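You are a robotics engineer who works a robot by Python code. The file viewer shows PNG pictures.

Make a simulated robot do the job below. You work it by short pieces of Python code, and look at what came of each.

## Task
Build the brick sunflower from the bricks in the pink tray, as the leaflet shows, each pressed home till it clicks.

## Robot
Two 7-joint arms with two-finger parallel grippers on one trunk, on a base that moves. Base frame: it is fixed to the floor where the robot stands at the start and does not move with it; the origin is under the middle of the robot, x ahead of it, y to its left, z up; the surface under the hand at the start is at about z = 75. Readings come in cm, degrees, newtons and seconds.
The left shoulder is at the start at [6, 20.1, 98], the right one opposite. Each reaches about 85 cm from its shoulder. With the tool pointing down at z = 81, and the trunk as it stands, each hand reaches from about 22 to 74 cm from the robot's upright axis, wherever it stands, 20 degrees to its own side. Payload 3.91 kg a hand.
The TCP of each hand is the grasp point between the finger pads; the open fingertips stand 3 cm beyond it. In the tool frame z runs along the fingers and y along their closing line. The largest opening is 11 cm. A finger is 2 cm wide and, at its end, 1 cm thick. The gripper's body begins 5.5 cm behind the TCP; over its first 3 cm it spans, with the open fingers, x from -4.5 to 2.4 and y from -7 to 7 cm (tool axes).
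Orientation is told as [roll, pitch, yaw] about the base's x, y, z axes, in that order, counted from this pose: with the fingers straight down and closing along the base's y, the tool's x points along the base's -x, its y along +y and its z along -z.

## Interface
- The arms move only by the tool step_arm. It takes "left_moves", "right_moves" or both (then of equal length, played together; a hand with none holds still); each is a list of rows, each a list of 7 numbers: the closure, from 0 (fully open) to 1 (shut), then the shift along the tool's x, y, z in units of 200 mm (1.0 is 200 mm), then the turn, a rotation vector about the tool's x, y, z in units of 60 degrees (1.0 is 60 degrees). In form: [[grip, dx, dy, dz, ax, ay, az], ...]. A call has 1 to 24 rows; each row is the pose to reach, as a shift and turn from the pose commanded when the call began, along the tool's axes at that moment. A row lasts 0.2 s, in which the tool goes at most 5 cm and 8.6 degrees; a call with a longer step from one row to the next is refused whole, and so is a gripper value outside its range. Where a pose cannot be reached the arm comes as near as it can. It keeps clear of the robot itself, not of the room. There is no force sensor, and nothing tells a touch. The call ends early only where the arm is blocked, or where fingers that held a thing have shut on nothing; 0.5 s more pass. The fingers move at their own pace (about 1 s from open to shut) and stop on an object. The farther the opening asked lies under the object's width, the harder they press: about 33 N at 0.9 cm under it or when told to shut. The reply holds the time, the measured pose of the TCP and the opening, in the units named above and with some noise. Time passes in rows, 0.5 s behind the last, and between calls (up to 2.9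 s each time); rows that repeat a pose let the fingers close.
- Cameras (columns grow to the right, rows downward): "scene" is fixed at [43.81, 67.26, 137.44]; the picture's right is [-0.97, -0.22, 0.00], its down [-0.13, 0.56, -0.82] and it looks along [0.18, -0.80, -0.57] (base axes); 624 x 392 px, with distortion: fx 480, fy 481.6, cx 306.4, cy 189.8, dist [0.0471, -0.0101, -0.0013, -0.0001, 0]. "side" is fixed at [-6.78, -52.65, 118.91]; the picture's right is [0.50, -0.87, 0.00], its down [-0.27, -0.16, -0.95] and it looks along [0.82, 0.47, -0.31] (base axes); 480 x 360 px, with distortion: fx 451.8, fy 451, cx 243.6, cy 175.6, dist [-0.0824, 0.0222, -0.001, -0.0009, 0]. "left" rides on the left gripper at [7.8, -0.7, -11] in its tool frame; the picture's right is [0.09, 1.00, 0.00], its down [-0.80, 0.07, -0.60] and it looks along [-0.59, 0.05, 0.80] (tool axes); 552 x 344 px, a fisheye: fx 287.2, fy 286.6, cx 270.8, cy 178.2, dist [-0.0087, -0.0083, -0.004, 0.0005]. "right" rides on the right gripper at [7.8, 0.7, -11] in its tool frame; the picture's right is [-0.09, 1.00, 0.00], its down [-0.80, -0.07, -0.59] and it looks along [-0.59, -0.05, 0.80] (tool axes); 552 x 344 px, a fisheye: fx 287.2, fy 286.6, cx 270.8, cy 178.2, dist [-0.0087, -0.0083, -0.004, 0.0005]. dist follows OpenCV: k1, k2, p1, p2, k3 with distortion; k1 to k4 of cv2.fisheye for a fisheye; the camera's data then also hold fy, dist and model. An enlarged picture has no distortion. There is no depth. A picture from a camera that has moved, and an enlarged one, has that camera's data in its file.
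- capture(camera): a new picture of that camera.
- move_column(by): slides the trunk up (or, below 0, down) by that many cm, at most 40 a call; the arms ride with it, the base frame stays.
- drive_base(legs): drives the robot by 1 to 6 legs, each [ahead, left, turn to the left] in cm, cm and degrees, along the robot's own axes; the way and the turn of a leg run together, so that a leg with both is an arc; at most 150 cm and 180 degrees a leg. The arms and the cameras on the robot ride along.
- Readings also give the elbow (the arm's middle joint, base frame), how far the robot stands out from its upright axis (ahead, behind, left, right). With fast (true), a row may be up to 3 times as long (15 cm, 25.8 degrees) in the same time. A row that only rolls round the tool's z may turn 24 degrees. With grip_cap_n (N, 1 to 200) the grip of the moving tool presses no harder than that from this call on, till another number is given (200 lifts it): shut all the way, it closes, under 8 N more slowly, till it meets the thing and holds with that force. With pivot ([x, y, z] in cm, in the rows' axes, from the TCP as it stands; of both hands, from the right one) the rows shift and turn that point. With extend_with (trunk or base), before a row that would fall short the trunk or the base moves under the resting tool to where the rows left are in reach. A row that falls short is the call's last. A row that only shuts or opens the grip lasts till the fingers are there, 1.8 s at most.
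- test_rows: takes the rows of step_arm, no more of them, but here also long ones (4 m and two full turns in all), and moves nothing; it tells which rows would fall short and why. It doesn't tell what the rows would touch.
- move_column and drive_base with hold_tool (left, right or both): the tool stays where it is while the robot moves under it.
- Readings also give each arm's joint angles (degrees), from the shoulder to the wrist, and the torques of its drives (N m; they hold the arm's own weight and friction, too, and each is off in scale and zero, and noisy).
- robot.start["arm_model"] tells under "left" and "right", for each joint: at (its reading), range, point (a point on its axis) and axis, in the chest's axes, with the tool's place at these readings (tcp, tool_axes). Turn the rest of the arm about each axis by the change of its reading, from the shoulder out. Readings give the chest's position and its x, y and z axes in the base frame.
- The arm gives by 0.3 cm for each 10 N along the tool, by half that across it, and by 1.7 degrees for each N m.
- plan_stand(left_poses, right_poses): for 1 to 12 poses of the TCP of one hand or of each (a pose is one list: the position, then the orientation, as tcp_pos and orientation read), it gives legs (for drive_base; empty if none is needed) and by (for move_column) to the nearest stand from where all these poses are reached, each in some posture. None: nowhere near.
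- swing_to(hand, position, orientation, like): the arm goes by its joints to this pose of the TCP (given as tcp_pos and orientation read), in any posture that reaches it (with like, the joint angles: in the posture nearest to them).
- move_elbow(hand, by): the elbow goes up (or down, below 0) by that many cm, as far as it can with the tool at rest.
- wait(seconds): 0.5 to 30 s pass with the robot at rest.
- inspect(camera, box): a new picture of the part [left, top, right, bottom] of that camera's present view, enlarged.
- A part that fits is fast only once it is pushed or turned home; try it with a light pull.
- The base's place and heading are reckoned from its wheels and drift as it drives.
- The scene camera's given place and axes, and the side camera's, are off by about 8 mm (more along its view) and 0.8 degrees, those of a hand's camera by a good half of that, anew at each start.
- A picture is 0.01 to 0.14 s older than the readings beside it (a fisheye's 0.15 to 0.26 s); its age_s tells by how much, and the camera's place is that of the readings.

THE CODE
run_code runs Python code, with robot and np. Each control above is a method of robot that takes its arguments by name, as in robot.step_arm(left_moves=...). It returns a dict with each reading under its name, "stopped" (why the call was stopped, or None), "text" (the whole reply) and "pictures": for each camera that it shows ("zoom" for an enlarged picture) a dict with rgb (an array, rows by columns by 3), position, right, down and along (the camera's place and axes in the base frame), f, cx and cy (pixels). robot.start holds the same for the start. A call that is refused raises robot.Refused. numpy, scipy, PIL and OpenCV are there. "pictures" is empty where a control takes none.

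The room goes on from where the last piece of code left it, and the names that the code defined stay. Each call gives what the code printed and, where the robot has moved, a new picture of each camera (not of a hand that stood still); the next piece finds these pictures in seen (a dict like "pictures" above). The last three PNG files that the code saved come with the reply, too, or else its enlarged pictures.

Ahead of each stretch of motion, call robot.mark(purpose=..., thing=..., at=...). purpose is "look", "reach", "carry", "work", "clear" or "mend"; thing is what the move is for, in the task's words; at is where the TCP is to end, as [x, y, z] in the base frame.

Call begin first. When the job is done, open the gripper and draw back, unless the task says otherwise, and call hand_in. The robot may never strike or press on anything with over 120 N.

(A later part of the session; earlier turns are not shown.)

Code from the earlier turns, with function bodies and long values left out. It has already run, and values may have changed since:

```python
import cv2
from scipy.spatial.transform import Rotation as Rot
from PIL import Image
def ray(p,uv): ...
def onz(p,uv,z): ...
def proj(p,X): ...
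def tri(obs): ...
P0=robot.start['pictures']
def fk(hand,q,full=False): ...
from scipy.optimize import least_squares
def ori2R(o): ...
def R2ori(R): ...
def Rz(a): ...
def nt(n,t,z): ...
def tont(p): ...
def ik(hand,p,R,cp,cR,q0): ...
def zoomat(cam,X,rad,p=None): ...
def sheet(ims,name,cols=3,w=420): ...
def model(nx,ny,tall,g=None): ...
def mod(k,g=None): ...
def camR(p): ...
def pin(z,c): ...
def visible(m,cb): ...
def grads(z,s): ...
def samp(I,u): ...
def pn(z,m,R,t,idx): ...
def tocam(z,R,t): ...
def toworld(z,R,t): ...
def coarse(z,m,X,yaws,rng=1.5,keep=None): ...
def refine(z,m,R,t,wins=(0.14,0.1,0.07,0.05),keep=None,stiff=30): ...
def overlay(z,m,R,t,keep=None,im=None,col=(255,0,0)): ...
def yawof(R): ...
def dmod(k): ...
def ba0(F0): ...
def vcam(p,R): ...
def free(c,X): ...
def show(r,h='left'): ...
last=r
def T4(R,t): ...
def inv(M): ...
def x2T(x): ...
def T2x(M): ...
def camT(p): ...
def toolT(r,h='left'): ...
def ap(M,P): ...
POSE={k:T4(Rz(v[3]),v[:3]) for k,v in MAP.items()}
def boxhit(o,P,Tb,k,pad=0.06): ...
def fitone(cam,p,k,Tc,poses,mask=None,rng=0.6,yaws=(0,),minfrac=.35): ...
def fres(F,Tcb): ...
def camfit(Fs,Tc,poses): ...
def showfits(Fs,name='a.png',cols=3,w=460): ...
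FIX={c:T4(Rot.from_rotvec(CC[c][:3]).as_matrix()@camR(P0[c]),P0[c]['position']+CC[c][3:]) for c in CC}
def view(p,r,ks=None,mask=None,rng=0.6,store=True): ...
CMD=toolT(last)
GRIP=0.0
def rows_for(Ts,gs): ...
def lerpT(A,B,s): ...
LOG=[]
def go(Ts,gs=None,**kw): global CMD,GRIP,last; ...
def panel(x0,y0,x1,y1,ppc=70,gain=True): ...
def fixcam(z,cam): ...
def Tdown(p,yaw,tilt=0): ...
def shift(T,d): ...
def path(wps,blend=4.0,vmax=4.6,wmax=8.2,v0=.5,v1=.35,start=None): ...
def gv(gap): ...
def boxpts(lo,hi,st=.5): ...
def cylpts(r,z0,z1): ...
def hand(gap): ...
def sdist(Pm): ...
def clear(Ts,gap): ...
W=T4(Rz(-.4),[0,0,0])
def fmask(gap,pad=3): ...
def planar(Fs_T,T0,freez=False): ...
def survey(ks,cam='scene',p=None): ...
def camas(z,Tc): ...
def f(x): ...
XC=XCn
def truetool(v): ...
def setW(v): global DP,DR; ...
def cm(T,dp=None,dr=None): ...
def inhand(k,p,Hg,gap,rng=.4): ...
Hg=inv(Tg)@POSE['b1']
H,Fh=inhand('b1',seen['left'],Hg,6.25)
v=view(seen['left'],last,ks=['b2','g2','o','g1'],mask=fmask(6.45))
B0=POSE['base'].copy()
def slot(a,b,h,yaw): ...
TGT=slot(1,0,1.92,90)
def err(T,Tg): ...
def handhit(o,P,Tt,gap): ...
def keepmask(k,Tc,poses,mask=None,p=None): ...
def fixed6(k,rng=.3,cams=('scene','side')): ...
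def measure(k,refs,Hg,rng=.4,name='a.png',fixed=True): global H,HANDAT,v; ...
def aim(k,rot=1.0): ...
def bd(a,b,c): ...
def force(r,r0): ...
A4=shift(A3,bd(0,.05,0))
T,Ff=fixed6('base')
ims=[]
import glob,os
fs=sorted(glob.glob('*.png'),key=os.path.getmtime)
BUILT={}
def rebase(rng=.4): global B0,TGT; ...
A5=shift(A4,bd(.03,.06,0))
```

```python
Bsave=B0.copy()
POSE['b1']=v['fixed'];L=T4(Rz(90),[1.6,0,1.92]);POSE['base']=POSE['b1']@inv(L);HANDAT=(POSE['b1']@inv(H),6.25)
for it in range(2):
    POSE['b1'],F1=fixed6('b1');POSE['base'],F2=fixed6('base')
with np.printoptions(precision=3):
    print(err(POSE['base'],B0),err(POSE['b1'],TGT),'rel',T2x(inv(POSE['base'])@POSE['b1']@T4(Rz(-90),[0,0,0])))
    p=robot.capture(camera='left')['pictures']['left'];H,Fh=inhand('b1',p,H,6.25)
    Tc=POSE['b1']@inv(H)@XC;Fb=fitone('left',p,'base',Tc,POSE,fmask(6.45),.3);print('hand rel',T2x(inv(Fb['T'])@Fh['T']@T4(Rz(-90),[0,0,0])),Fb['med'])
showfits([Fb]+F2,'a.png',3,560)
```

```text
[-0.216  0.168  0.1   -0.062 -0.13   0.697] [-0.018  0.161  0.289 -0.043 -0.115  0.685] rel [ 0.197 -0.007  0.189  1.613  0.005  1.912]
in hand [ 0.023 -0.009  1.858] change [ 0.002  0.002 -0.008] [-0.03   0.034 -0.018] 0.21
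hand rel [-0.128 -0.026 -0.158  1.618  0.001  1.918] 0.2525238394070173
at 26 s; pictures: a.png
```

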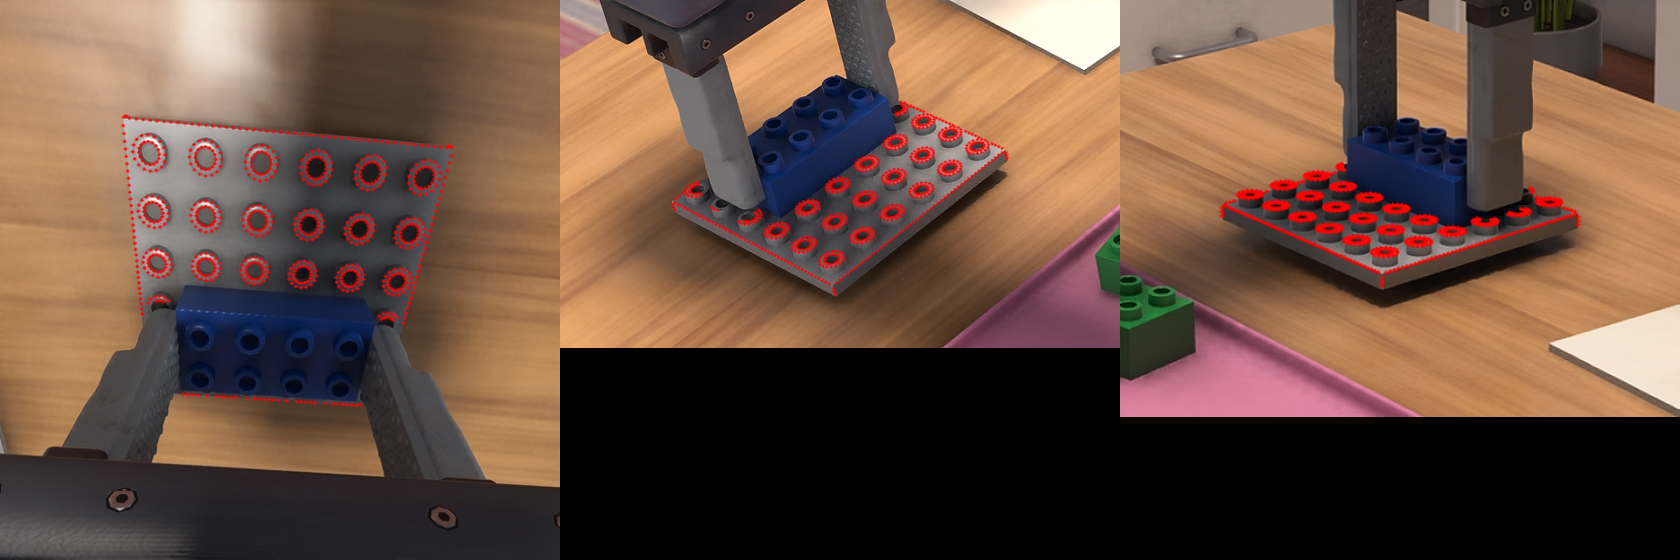

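```python
BUILT['b1']=L.copy()
def release(dz,gap,thing):
    Td=shift(CMD,[0,0,-dz])
    robot.mark(purpose='clear',thing=thing,at=Td[:3,3].round(1).tolist())
    go([shift(CMD,[0,0,-dz*.65]),Td,Td],[1,1,gv(gap)])
def tohover(Tg,gap,thing,up=4.0,hov=3.8,zmin=None,dp=np.array([-.15,.08,-.15])):
    Th=cm(shift(Tg,[0,0,hov]),dp,np.eye(3));U=shift(CMD,[0,0,up]);M=shift(Th,[0,0,max(1.5,.6*(U[2,3]-Th[2,3]))])
    Ts=path([U,M,Th],blend=[min(2.0,up/2),4]);gs=[GRIP if i<2 else gv(gap) for i in range(len(Ts))]
    c=clear(Ts,gap);t=robot.test_rows(left_moves=rows_for(Ts,gs))['text'];print(len(Ts),c,t)
    assert t.startswith('every') and min(c.values())>1.5
    robot.mark(purpose='reach',thing=thing,at=cm(Tg,dp,np.eye(3))[:3,3].round(1).tolist());go(Ts,gs)
B0=T4(Rz(yawof(POSE['base'])),[*POSE['base'][:2,3],B0[2,3]]);POSE['base']=B0.copy();POSE['b1']=B0@L
release(.72,8.4,'blue 2x4 brick')
Tg=Tdown(POSE['b3'][:3,3]+[0,0,1.95],yawof(POSE['b3'])-90)
tohover(Tg,8.4,'second blue 2x4 brick')
HANDAT=(W@CMD,8.4);rebase()
def pregrasp(k,refs,rng=.6):
    global v,HANDAT
    p=robot.capture(camera='left')['pictures']['left'];gap=last['left_finger_gap'];HANDAT=(W@CMD,gap)
    survey([k]);v=view(p,last,ks=[k]+refs,mask=fmask(gap+.2),rng=rng);setW(v);showfits(v['Fs'],cols=4,w=400)
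pregrasp('b3',['br','g3','b2','y2'])
```

```text
27.3 None [91.5, 6.01, 79.46] [-0.3, 0.0, -19.2] 8.44 [44.1, 59.8, -17.7, 48.2, 3.8, 57.2, -7.2] [-4.31, -19.71, 0.75, -6.15, 0.01, 0.1, 0.2]
  err [0.03 0.08 0.03] [-0.28  0.28 -0.18] []
12 {'fl': 15.3, 'fr': 8.2, 'body': 3.2, 'cam': 11.1, 'wrist': 2.5} every row is in reach
30.9 None [50.57, -7.08, 83.23] [0.2, -0.1, -13.8] 8.44 [-17.5, 43.2, -31.1, 121.5, 2.0, 17.5, 43.3] [-3.87, -10.52, 0.7, -2.27, -0.02, -0.02, 0.18]
  err [-0.34  0.16  0.14] [ 0.17 -0.14 -0.06] []
baseplate moved [0.07, 0.061, 0.045] 0.18
b3 [0.   0.01] 0.08 0.11 | 
view {'b3': 0.18, 'br': 0.58, 'g3': 0.27, 'b2': 0.12} shift [-0.1  -0.22 -0.09 -0.1  -0.17  0.  ]
DP [-0.39  0.03  0.04] DR [-0.15 -0.24  0.12]
at 31 s; pictures: scene, left, side, a.png
```

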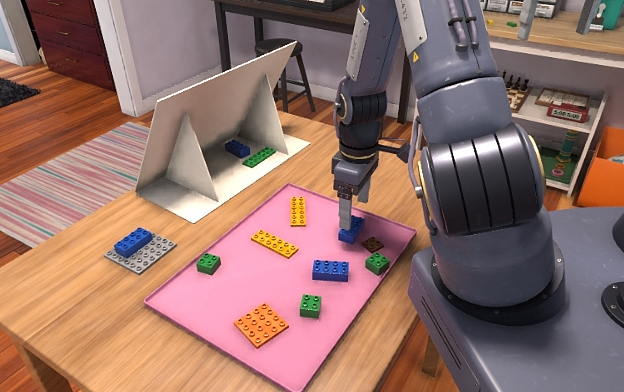

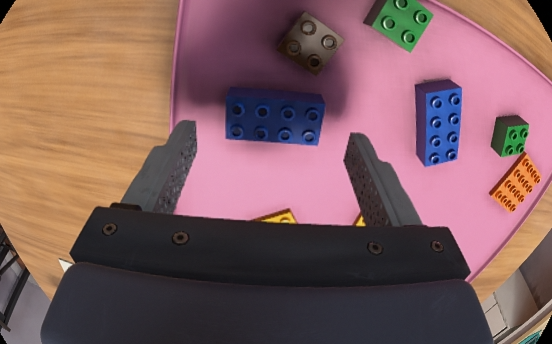

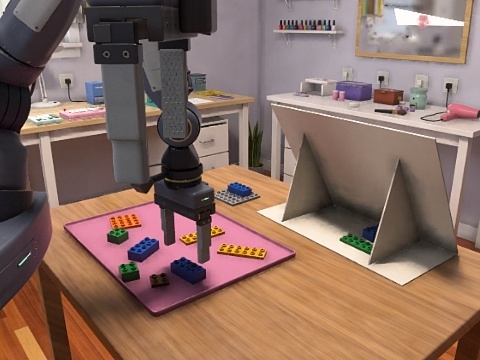

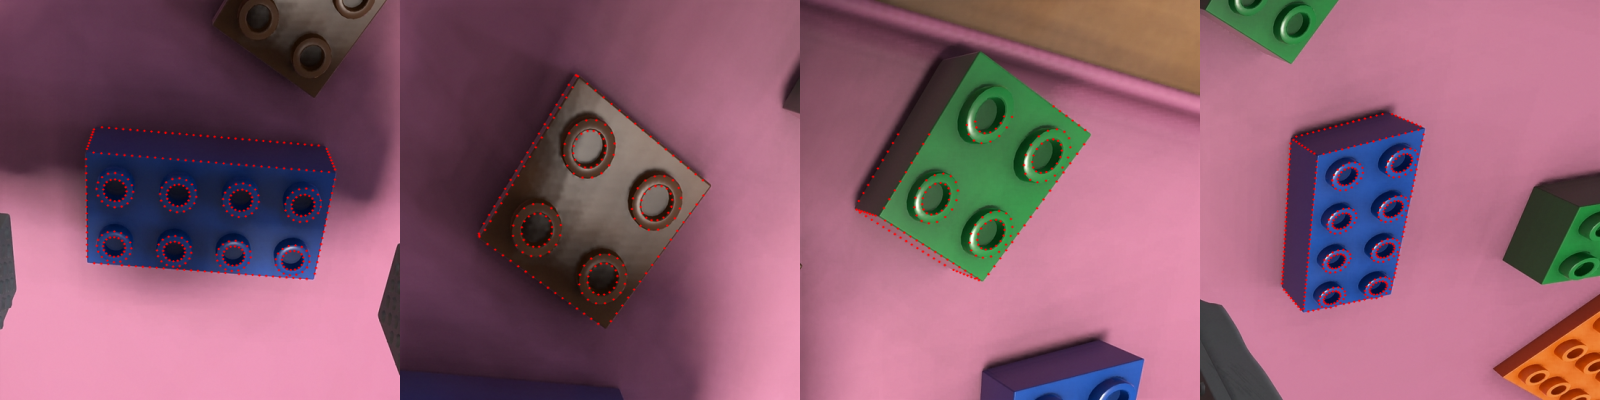

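```python
DPB=np.array([-.1,.17,-.17]);DRB=Rot.from_rotvec(np.radians([0,.15,0])).as_matrix()
def grasp(k,Tg,thing,w):
    global H,Hg
    Ts=path([cm(Tg)],vmax=2.2,v1=.3)
    robot.mark(purpose='reach',thing=thing,at=Ts[-1][:3,3].round(1).tolist())
    r=go(Ts+[Ts[-1]],[GRIP]*len(Ts)+[1.0]);Hg=inv(Tg)@POSE[k]
    assert abs(r['left_finger_gap']-w)<.35
    H,Fh=inhand(k,robot.capture(camera='left')['pictures']['left'],Hg,r['left_finger_gap']);return Fh
def carry(k,thing,off=(0,0,1.0),via=(-1,0,4),up=5.0):
    Tp=cm(TGT@inv(H),DPB,DRB);Th=shift(Tp,bd(*off))
    Ts=path([shift(CMD,[0,0,up]),shift(Th,bd(*via)),shift(Th,[0,0,.15])],blend=3.5,v1=.25)+[Th]
    c=clear(Ts,last['left_finger_gap']);t=robot.test_rows(left_moves=rows_for(Ts,[1]*len(Ts)))['text'];print(len(Ts),c,t)
    assert t.startswith('every') and min(c.values())>1.5
    robot.mark(purpose='carry',thing=thing,at=Tp[:3,3].round(1).tolist());go(Ts,1.0)
grasp('b3',Tg,'second blue 2x4 brick',6.3)
TGT=slot(-1,0,1.92,90)
carry('b3','second blue 2x4 brick',off=(-.45,0,1.0),via=(-3,0,3.5))
measure('b3',['base','b1'],H)
```

```text
33.2 None [51.07, -7.06, 79.12] [-0.1, 0.3, -13.7] 6.25 [-10.8, 49.5, -26.9, 119.3, 2.9, 12.0, 41.1] [-3.52, -10.99, 0.98, -1.4, -0.01, -0.07, 0.14]
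  err [-0.08  0.13  0.02] [-0.17  0.08  0.16] []
in hand [ 0.24 -0.02  1.81] change [ 0.24 -0.02 -0.14] [-0.15 -0.11  0.06] 0.26
13 {'fl': 17.6, 'fr': 11.7, 'body': 6.0, 'cam': 14.0, 'wrist': 5.5} every row is in reach
36.7 None [88.19, 7.16, 80.43] [0.1, -0.1, -18.9] 6.25 [42.5, 53.1, -17.4, 61.9, 2.0, 50.2, -6.6] [-4.37, -18.85, 0.35, -5.37, -0.04, 0.0, 0.25]
  err [-0.03  0.19  0.  ] [ 0.16 -0.13  0.07] []
in hand [ 0.23 -0.02  1.82] change [-0.01  0.    0.01] [ 0.15 -0.17  0.2 ] 0.26
view {'b1': 0.11} shift [-0.04  0.19 -0.14 -0.08 -0.15  0.21]
DP [-0.06  0.09 -0.35] DR [ 0.12 -0.3   0.23]
hand cam: [ 0.109 -0.553  0.034 -0.361 -0.053  0.809]
fixed   : [ 0.304 -0.639  0.198 -0.444 -0.075  0.872]
readings: [ 0.063 -0.45  -0.159 -0.378  0.013  1.108]
at 37 s; pictures: scene, left, side, a.png
```

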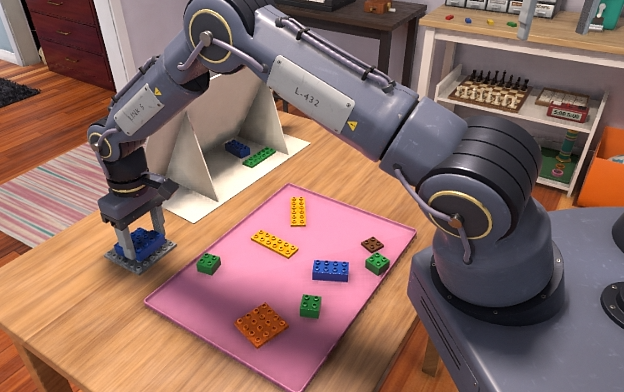

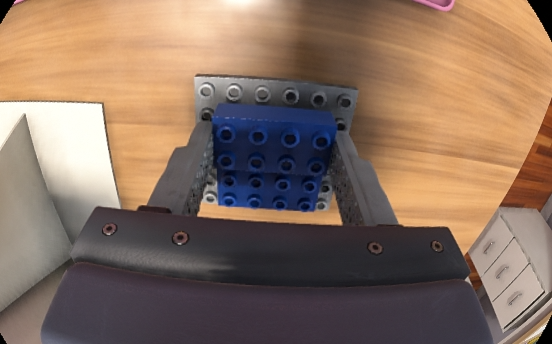

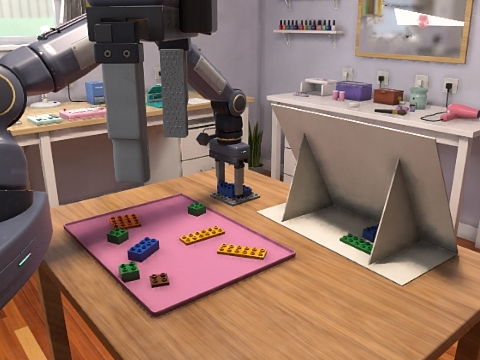

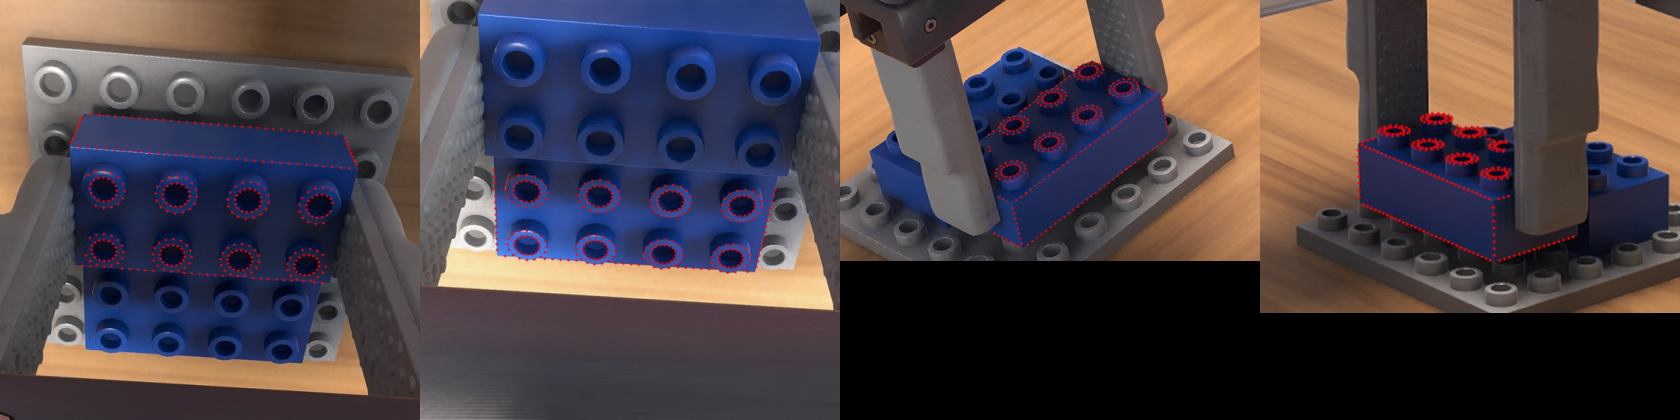

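```python
fitone.__defaults__=(None,0.6,(0,),.12)
measure('b3',['base','b1'],H)
BIASF=np.array([.2,-.1,.2])
def best(k):
    """blend of hand-camera and fixed-camera measurements"""
    e=err(POSE[k],TGT)
    if 'fixed' in v:
        ef=err(v['fixed'],TGT);e[3:]=(e[3:]+ef[3:])/2;e[:3]=.7*e[:3]+.3*ef[:3]
    Rb=B0[:3,:3];POSE[k]=T4(Rot.from_rotvec(np.radians(Rb@e[:3])).as_matrix()@TGT[:3,:3],TGT[:3,3]+Rb@e[3:]);return e
print(best('b3'));A=aim('b3',.8)
robot.mark(purpose='carry',thing='second blue 2x4 brick',at=A[:3,3].round(1).tolist())
go([shift(A,bd(a,0,h)) for a,h in((-.15,.85),(-.03,.72),(-.01,.56),(0,.42),(0,.3),(0,.25))])
HANDAT=(W@CMD,6.25);POSE['b3']=shift(TGT,[0,0,.4]);rebase();measure('b3',['base','b1'],H)
```

```text
in hand [ 0.23 -0.02  1.82] change [-0.  0.  0.] [ 0.01 -0.    0.  ] 0.26
view {'base': 0.16, 'b1': 0.13} shift [ 0.01  0.11 -0.06 -0.05 -0.13  0.22]
DP [-0.04  0.09 -0.35] DR [ 0.11 -0.23  0.12]
hand cam: [ 0.066 -0.502 -0.079 -0.352 -0.044  0.805]
fixed   : [ 0.315 -0.657  0.197 -0.444 -0.075  0.872]
readings: [ 0.052 -0.453 -0.161 -0.378  0.013  1.107]
[ 0.14 -0.55  0.   -0.4  -0.06  0.84]
38.4 None [88.57, 7.08, 79.77] [-0.1, 0.4, -18.8] 6.25 [43.1, 54.4, -17.2, 59.7, 2.2, 51.5, -6.7] [-4.1, -18.76, 0.58, -5.62, 0.01, 0.07, 0.21]
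  err [-0.07  0.18 -0.07] [ 0.1  -0.05  0.18] []
baseplate moved [-0.003, -0.001, 0.05] 0.24
in hand [ 0.23 -0.02  1.82] change [ 0.  0. -0.] [-0.07 -0.11 -0.06] 0.25
view {'base': 0.17, 'b1': 0.12} shift [-0.06  0.05  0.07  0.   -0.17  0.08]
DP [-0.11  0.15 -0.16] DR [-0.03 -0.1   0.17]
hand cam: [-0.152 -0.097 -0.021 -0.035  0.041  0.413]
fixed   : [ 0.087 -0.267  0.189 -0.084 -0.067  0.403]
readings: [-0.142 -0.021 -0.005  0.02   0.061  0.536]
at 38 s; pictures: scene, left, side, a.png
```

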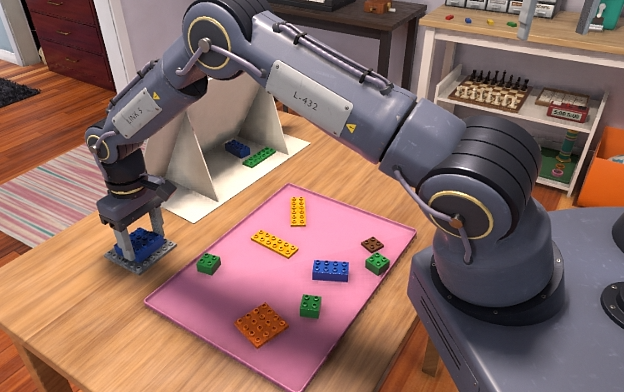

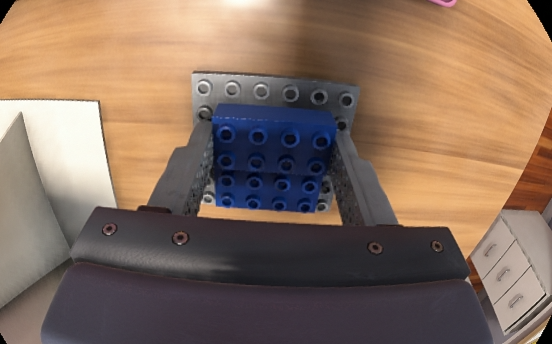

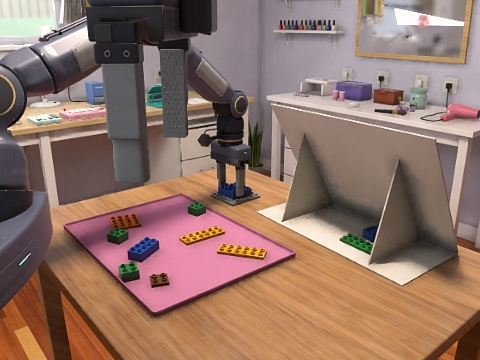

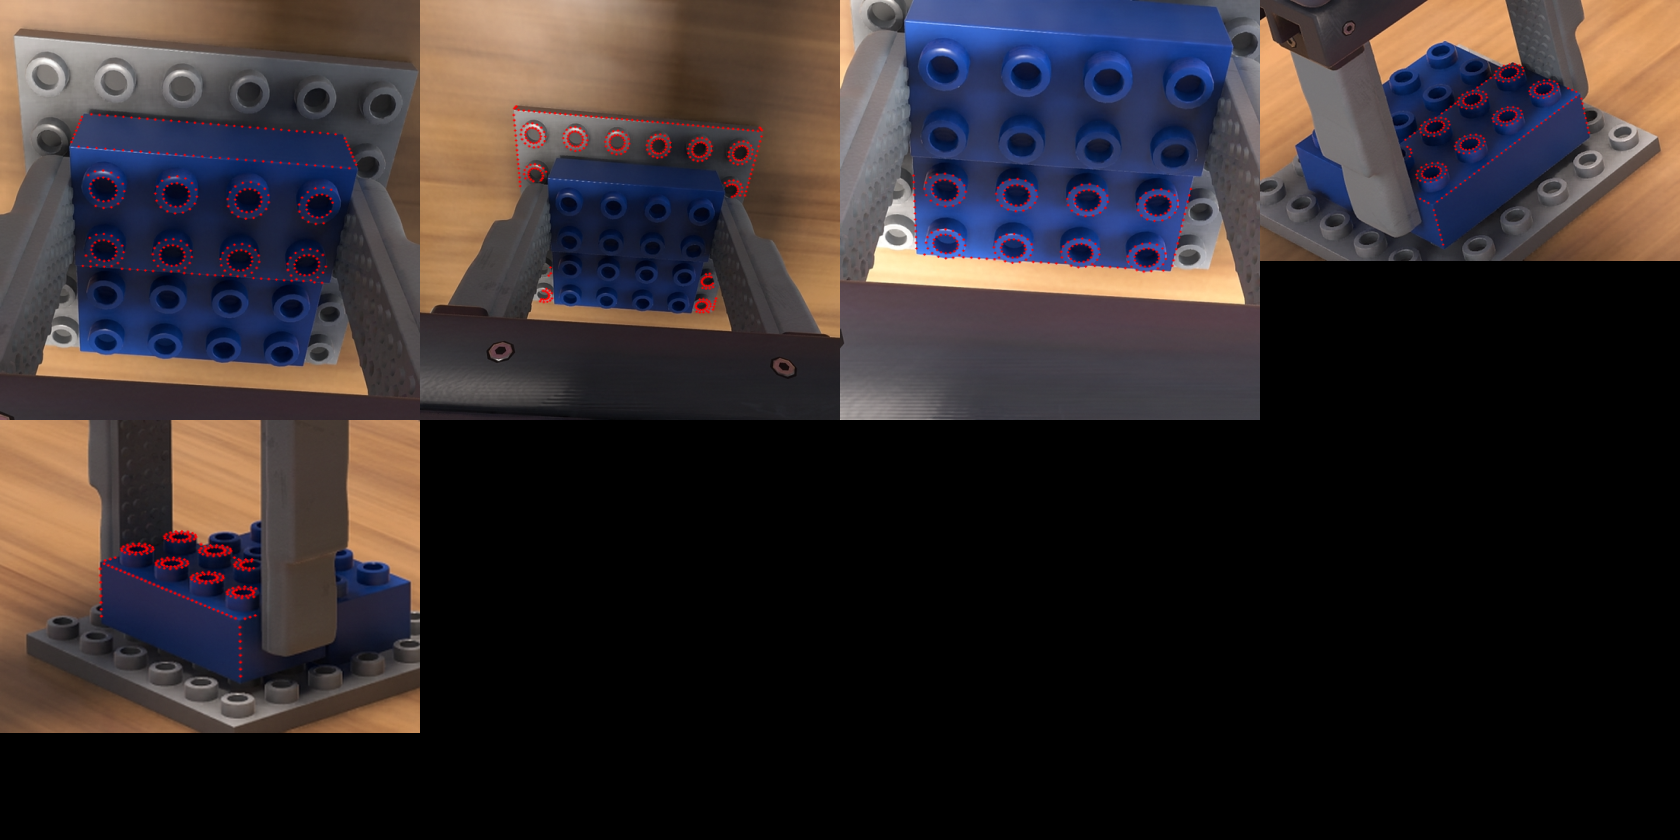

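```python
free1=last
def press(A,depth,thing,start=-.3):
    robot.mark(purpose='work',thing=thing,at=A[:3,3].round(1).tolist())
    hs=list(np.linspace(start,-depth,max(2,int(round((depth+start)/.45))+1)))+[-depth-.04]
    f0=last;go([shift(A,bd(.05*min(0,h),0,h)) for h in hs]);print('force',force(last,f0))
press(shift(A,bd(.03,0,0)),1.7,'second blue 2x4 brick')
measure('b3',['base','b1'],H)
```

```text
39.4 None [88.65, 6.95, 79.74] [-0.1, -0.1, -18.8] 6.25 [43.3, 55.2, -17.1, 58.6, 2.3, 51.4, -6.7] [-0.96, -0.62, 1.43, 1.55, 0.22, -1.37, 0.19]
  err [0.07 0.03 1.89] [-0.06 -0.52  0.18] []
force [-6.19  0.65 37.97]
in hand [ 0.23 -0.02  1.82] change [-0.  0. -0.] [0.01 0.02 0.03] 0.26
view {'base': 0.15, 'b1': 0.13} shift [-0.02  0.05 -0.13 -0.1  -0.23  0.04]
DP [-0.14  0.05  1.81] DR [-0.1  -0.55  0.23]
hand cam: [-0.067 -0.515  0.011 -0.067 -0.059  0.388]
fixed   : [ 0.157 -0.612  0.196 -0.005 -0.034  0.387]
readings: [-0.041 -0.486 -0.087  0.103  0.021  0.514]
at 39 s; pictures: scene, right, side, a.png
```

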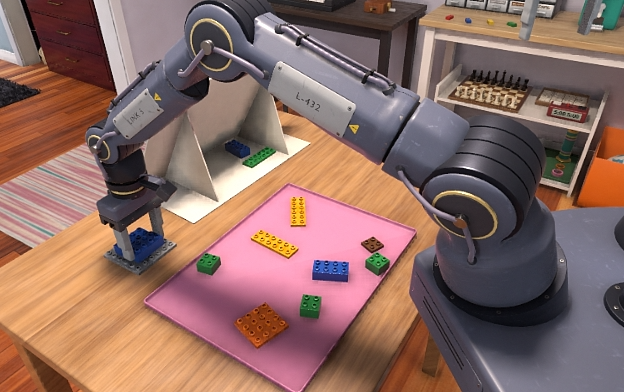

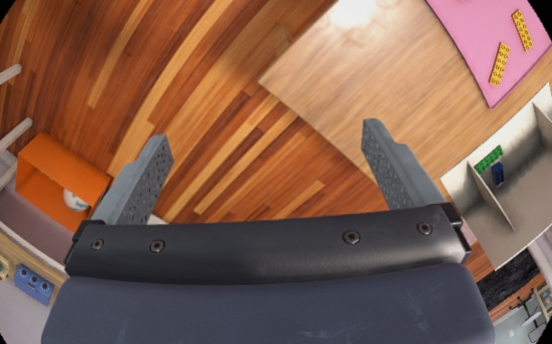

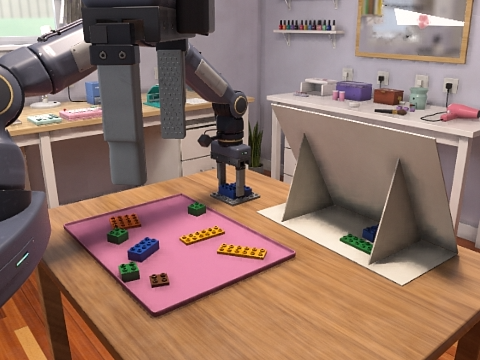

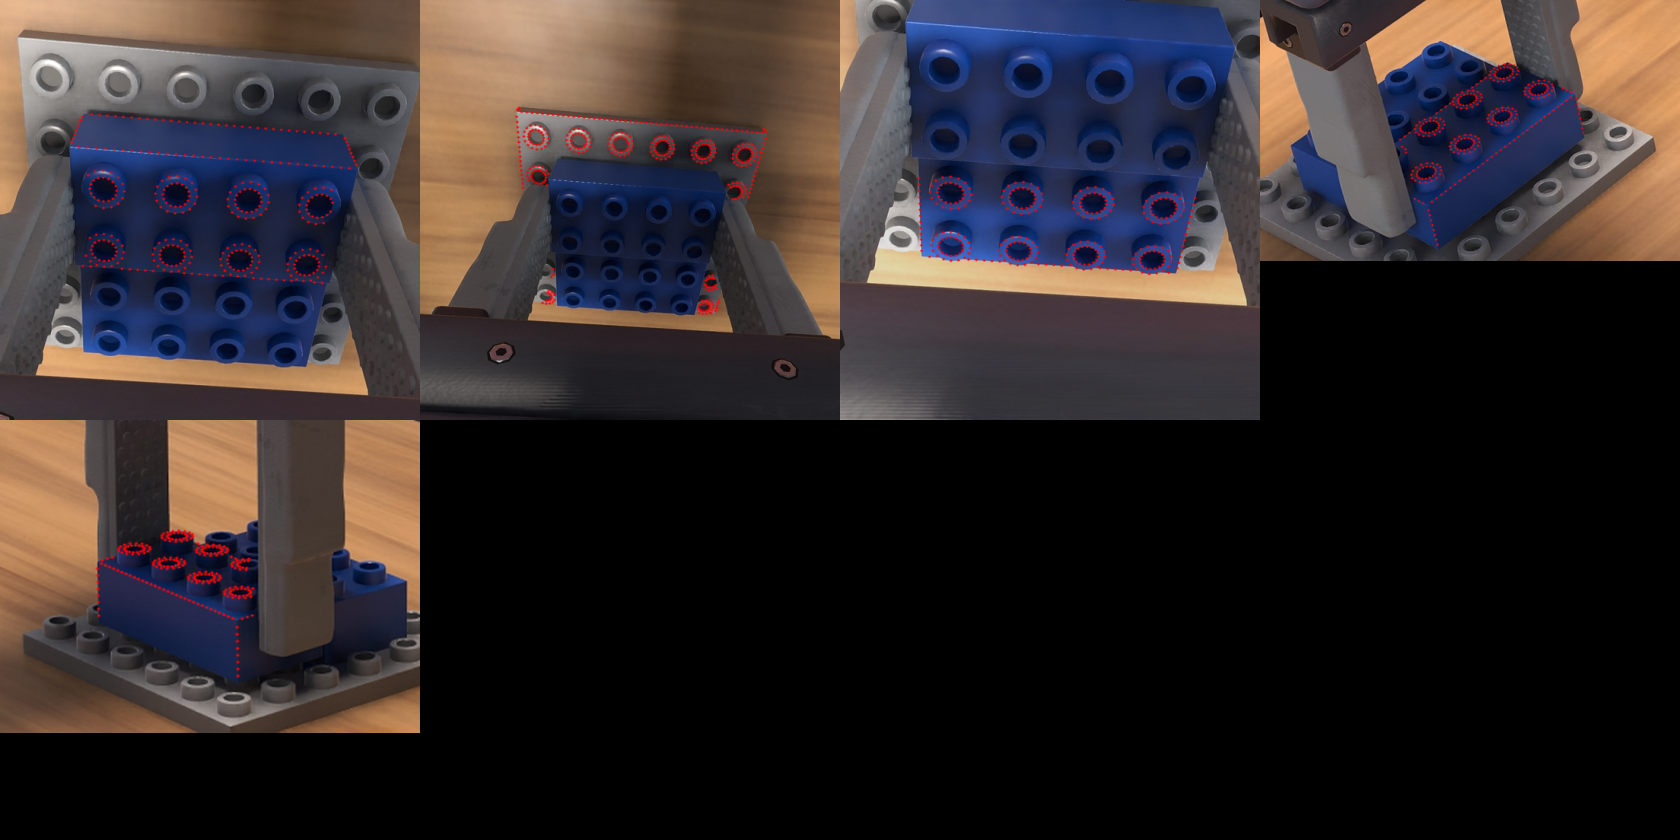

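```python
last=robot.wait(seconds=0.5);show(last);print(force(last,free1))
POSE['b3']=TGT.copy();measure('b3',['base','b1'],H)
```

```text
39.9 None [88.65, 6.95, 79.74] [-0.1, -0.1, -18.8] 6.25 [43.3, 55.2, -17.1, 58.7, 2.2, 51.4, -6.7] [-1.08, -0.62, 1.63, 1.33, 0.28, -1.35, 0.2]
[-6.13  0.95 37.58]
in hand [ 0.23 -0.02  1.81] change [-0.    0.   -0.01] [0.06 0.13 0.02] 0.26
view {'base': 0.15, 'b1': 0.13} shift [-0.06  0.09 -0.1  -0.11 -0.24  0.05]
DP [-0.14  0.04  1.8 ] DR [-0.05 -0.6   0.23]
hand cam: [-0.073 -0.425 -0.004 -0.063 -0.06   0.382]
fixed   : [ 0.178 -0.575  0.201 -0.002 -0.035  0.387]
readings: [-0.101 -0.36  -0.097  0.105  0.019  0.52 ]
at 40 s; pictures: scene, side, a.png
```

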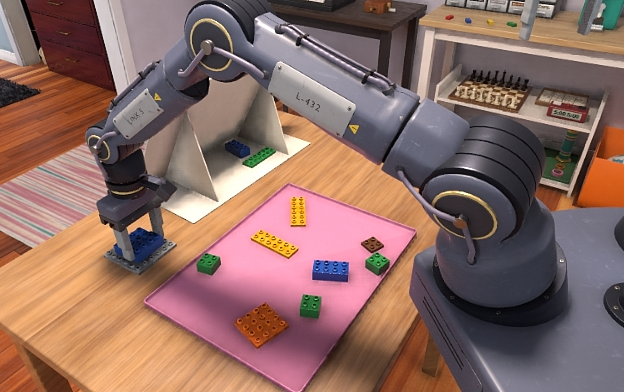

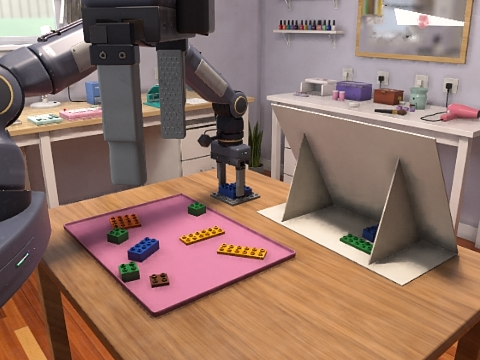

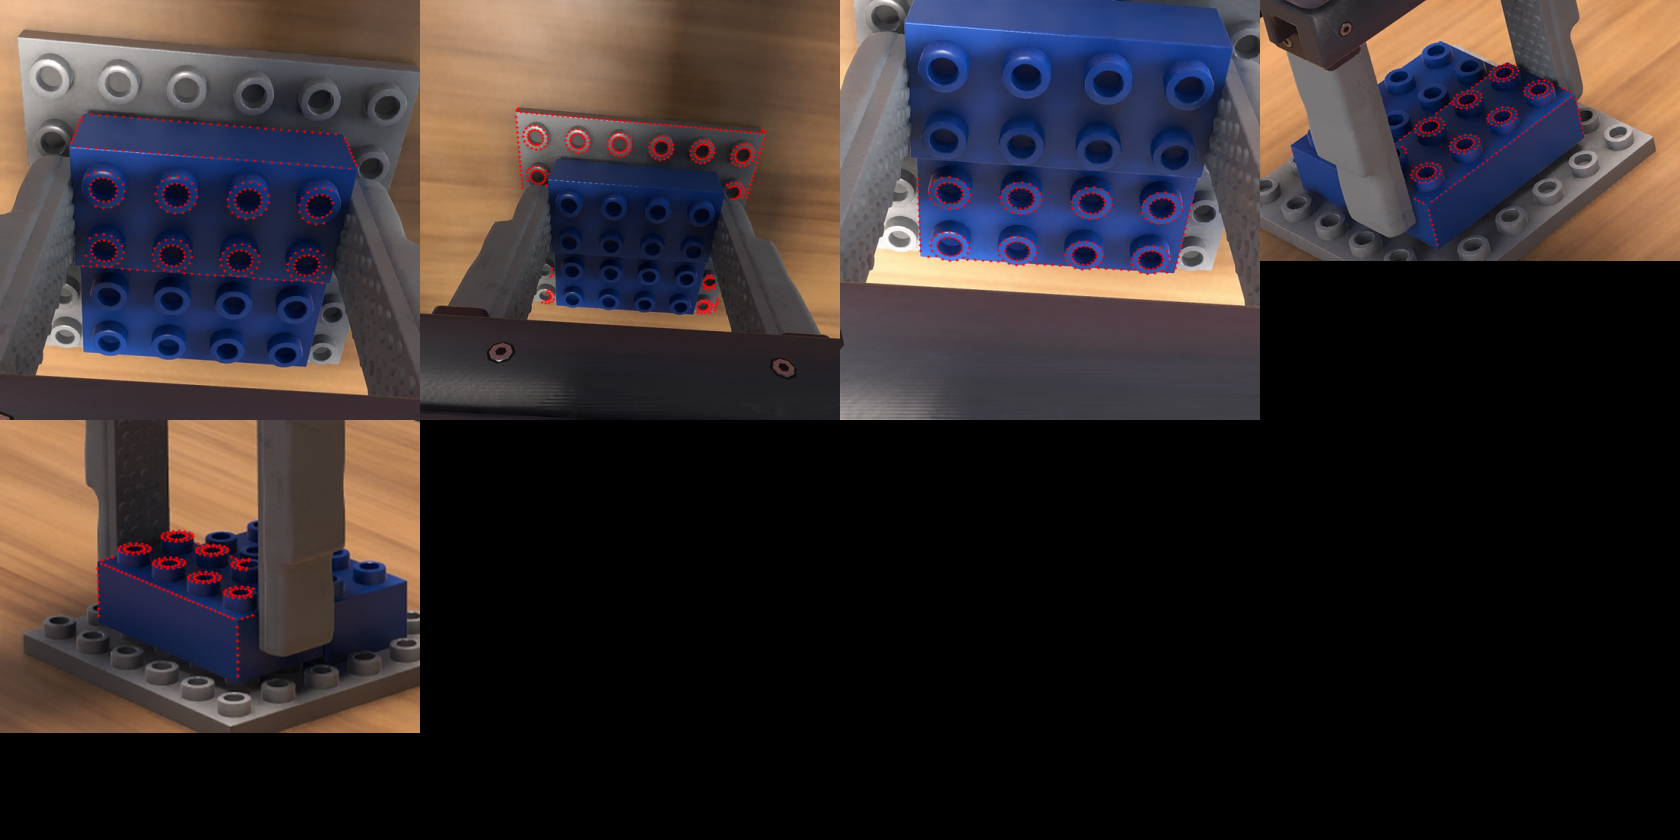

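```python
C=CMD.copy()
go([shift(C,bd(-.04,0,-.35)),shift(C,bd(-.08,0,-.65)),shift(C,bd(-.08,0,-.7))]);print(force(last,free1))
POSE['b3']=TGT.copy();measure('b3',['base','b1'],H)
```

```text
40.7 None [88.62, 7.05, 79.56] [-0.1, -0.3, -18.9] 6.28 [43.5, 55.6, -17.0, 58.4, 2.3, 51.0, -6.8] [1.68, 4.18, 0.57, 3.23, -0.01, -1.73, 0.14]
  err [0.11 0.11 2.41] [-0.13 -0.71  0.08] []
[-7.76 -1.25 48.14]
in hand [ 0.26 -0.02  1.55] change [ 0.03 -0.   -0.27] [ 0.07  0.25 -0.06] 0.26
view {'base': 0.15, 'b1': 0.13} shift [-0.    0.19 -0.08 -0.11 -0.24  0.04]
DP [-0.03  0.01  2.24] DR [-0.11 -0.84  0.2 ]
hand cam: [-0.12  -0.416  0.022 -0.061 -0.057  0.389]
fixed   : [ 0.177 -0.547  0.217  0.005 -0.035  0.387]
readings: [-0.203 -0.361 -0.129  0.071  0.052  0.565]
at 41 s; pictures: scene, side, a.png
```

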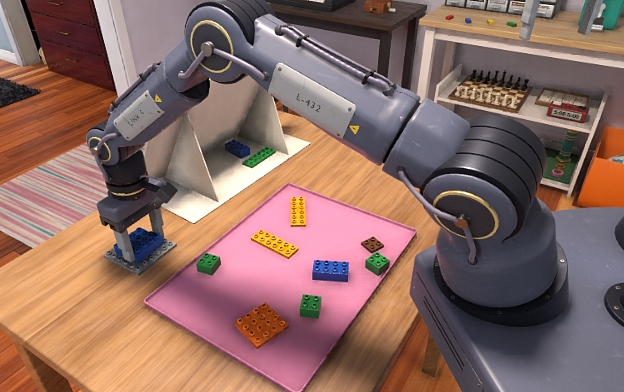

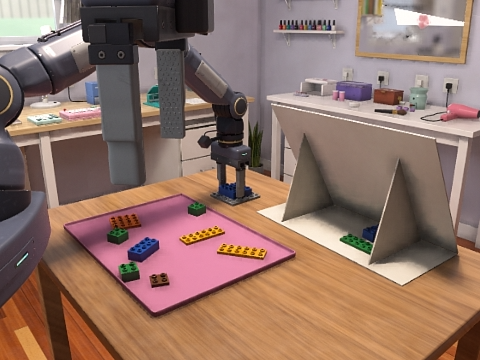

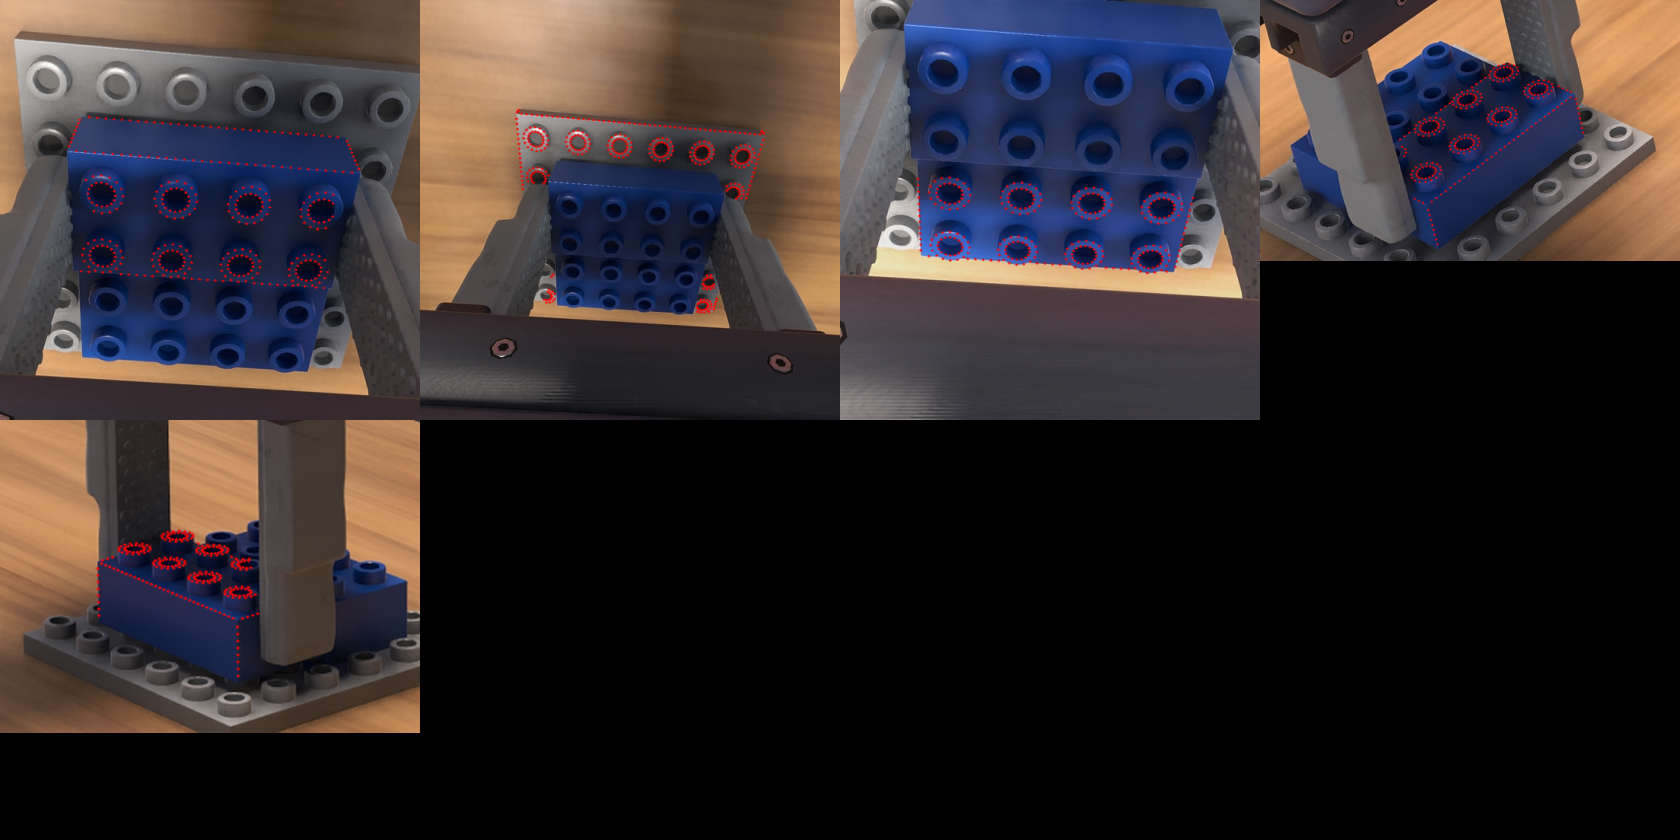

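```python
with np.printoptions(precision=3):
  for C,r,_ in LOG[3:]:
    cR_=np.array(r['chest axes']).T
    print(r['time_s'],'cmd',tont(C[:3,3]),'chest',tont(r['chest position']),np.degrees(tont(cR_[:,2]))[:2],r['robot x, y, heading'],'fk',tont(np.array(r['chest position'])+cR_@fk('left',r['left_joint angles'])[0]-C[:3,3]))
  T,Ff=fixed6('base');print(err(T,B0));T1,Ff=fixed6('b1');print(err(T1,POSE['b1']))
survey(['g1','y1','o'])
print(last['text'])
```

```text
20.1 cmd [83.979 36.251 80.899] chest [  7.166  20.268 108.   ] [ 0.12 -0.03] [13.3, 17.15, -64.9] fk [-0.168  0.318  0.046]
21.1 cmd [84.179 36.05  79.612] chest [  7.097  20.254 108.01 ] [ 0.088 -0.042] [13.3, 17.15, -64.9] fk [-0.181  0.246  0.383]
22.1 cmd [84.158 36.18  79.012] chest [  7.025  20.218 108.03 ] [ 0.03 -0.05] [13.3, 17.15, -64.9] fk [-0.055  0.074  1.082]
22.9 cmd [84.158 36.18  80.212] chest [  7.193  20.373 108.05 ] [ 0.12 -0.03] [13.31, 17.15, -64.9] fk [-0.158  0.392  0.16 ]
24.0 cmd [84.148 36.16  79.012] chest [  6.967  20.261 108.07 ] [ 0.035 -0.048] [13.3, 17.15, -64.9] fk [-0.192  0.241  1.049]
24.9 cmd [84.147 36.21  78.112] chest [  6.823  20.189 107.96 ] [-0.08  -0.065] [13.3, 17.15, -64.9] fk [-0.059  0.102  1.797]
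26.3 cmd [84.177 36.27  80.152] chest [  7.143  20.303 108.   ] [ 0.128 -0.034] [13.3, 17.15, -64.9] fk [-0.207  0.166  0.1  ]
27.3 cmd [84.177 36.27  79.432] chest [  7.134  20.299 108.   ] [ 0.122 -0.036] [13.3, 17.15, -64.9] fk [-0.136  0.121  0.15 ]
30.9 cmd [50.389 10.252 83.092] chest [  7.175  20.155 107.99 ] [ 0.076 -0.076] [13.3, 17.15, -64.9] fk [-0.297  0.113  0.199]
33.2 cmd [50.595 10.382 79.104] chest [  7.165  20.151 107.99 ] [ 0.07  -0.078] [13.3, 17.15, -64.9] fk [-0.05   0.147  0.148]
36.7 cmd [80.772 36.164 80.429] chest [  7.242  20.264 108.02 ] [ 0.12 -0.03] [13.3, 17.15, -64.9] fk [-0.118  0.059 -0.061]
38.4 cmd [81.186 36.232 79.838] chest [  7.242  20.264 108.02 ] [ 0.115 -0.032] [13.3, 17.15, -64.9] fk [-0.135  0.159  0.12 ]
39.4 cmd [81.129 36.231 77.848] chest [  6.853  20.284 108.09 ] [-0.091 -0.069] [13.29, 17.15, -64.9] fk [0.036 0.185 2.133]
40.7 cmd [81.049 36.23  77.148] chest [  6.602  20.184 108.01 ] [-0.134 -0.084] [13.3, 17.15, -64.9] fk [-0.045  0.138  2.475]
[ 0.112 -0.101  0.041  0.069  0.024 -0.008]
[ 0.036  0.052 -0.086  0.08   0.025 -0.014]
g1 [-0.01  0.01] 0.08 0.13 | y1 [ 0.01 -0.01] 0.03 0.12 | o [0.01 0.01] 0.02 0.14 | 
time_s: 40.7
left_tcp_pos: [88.62, 7.05, 79.56]
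left_orientation: [-0.1, -0.3, -18.9]
left_finger_gap: 6.28
left_joint angles: [43.5, 55.6, -17.0, 58.4, 2.3, 51.0, -6.8]
left_joint torques: [1.68, 4.18, 0.57, 3.23, -0.01, -1.73, 0.14]
left_elbow: [65.1, 12.22, 119.28]
right_tcp_pos: [18.27, -30.08, 112.43]
right_orientation: [0.2, 0.0, -64.7]
right_finger_gap: 10.97
right_joint angles: [-18.9, 19.4, -0.3, 89.4, -19.2, 78.6, 23.6]
right_joint torques: [-5.13, -8.44, 1.84, -5.84, -0.08, 0.07, 0.03]
right_elbow: [-4.14, -10.04, 139.05]
left joints allow a turn about the tool's z of: [190.0, -200.0]
trunk travel left (down, up): [-52.4, 6.6]
robot x, y, heading: [13.3, 17.15, -64.9]
stands out: [49.5, 28.7, 69.4, 35.1]
chest position: [12.99, 16.8, 108.01]
chest axes: [[0.4279, -0.9038, 0.0006], [0.9038, 0.4279, 0.0027], [-0.0027, -0.0006, 1.0]]
at 41 s; pictures: 276_zoom.png, 277_zoom.png, 278_zoom.png
```

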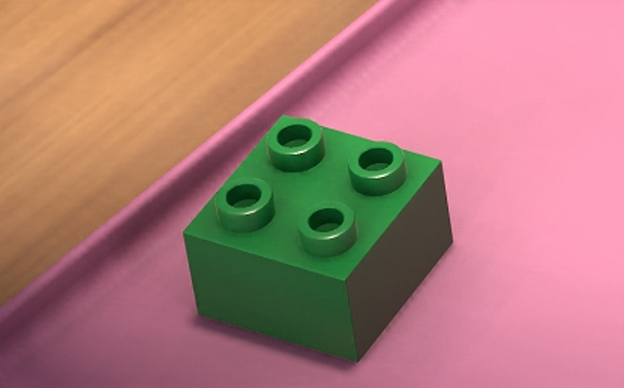

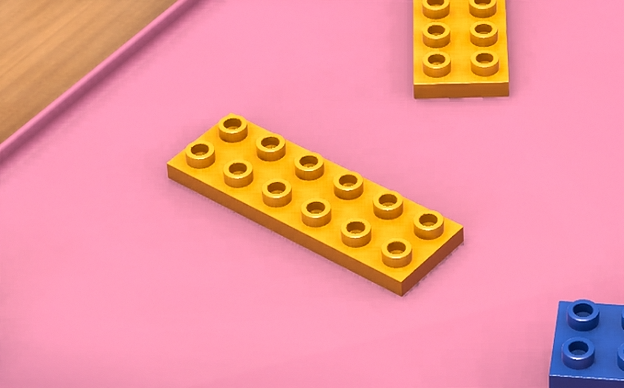

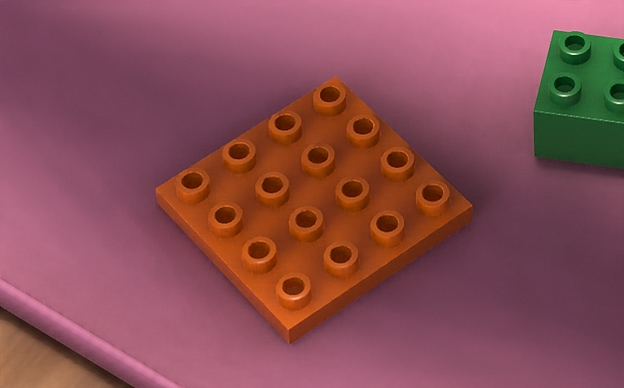

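```python
robot.mark(purpose='work',thing='second blue 2x4 brick',at=A[:3,3].round(1).tolist())
go([shift(A,bd(.08,.08,-1.3)),shift(A,bd(.16,.14,-.55)),shift(A,bd(.18,.15,-.45))]);print(force(last,free1))
POSE['b3']=TGT.copy();rebase();measure('b3',['base','b1'],H)
```

```text
41.6 None [88.82, 7.13, 79.49] [-0.1, 0.3, -18.8] 6.28 [43.6, 55.2, -17.0, 58.6, 2.2, 51.6, -7.0] [-3.07, -16.82, 0.28, -4.96, -0.1, -0.1, 0.19]
  err [-0.04  0.15  0.35] [ 0.07 -0.14  0.18] []
[-0.63 -0.77  4.12]
baseplate moved [0.068, 0.209, 0.147] 0.22
in hand [ 0.26 -0.02  1.53] change [ 0.    0.   -0.02] [-0.17 -0.04 -0.07] 0.25
view {'base': 0.14, 'b1': 0.11} shift [-0.12 -0.01  0.07  0.01 -0.1   0.04]
DP [-0.13  0.16  0.1 ] DR [ 0.03 -0.21  0.19]
hand cam: [-0.025  0.181 -0.068  0.027  0.     0.259]
fixed   : [ 0.128  0.104  0.011  0.032 -0.003  0.25 ]
readings: [-0.04   0.278 -0.042  0.089  0.007  0.426]
at 42 s; pictures: scene, right, side, a.png
```

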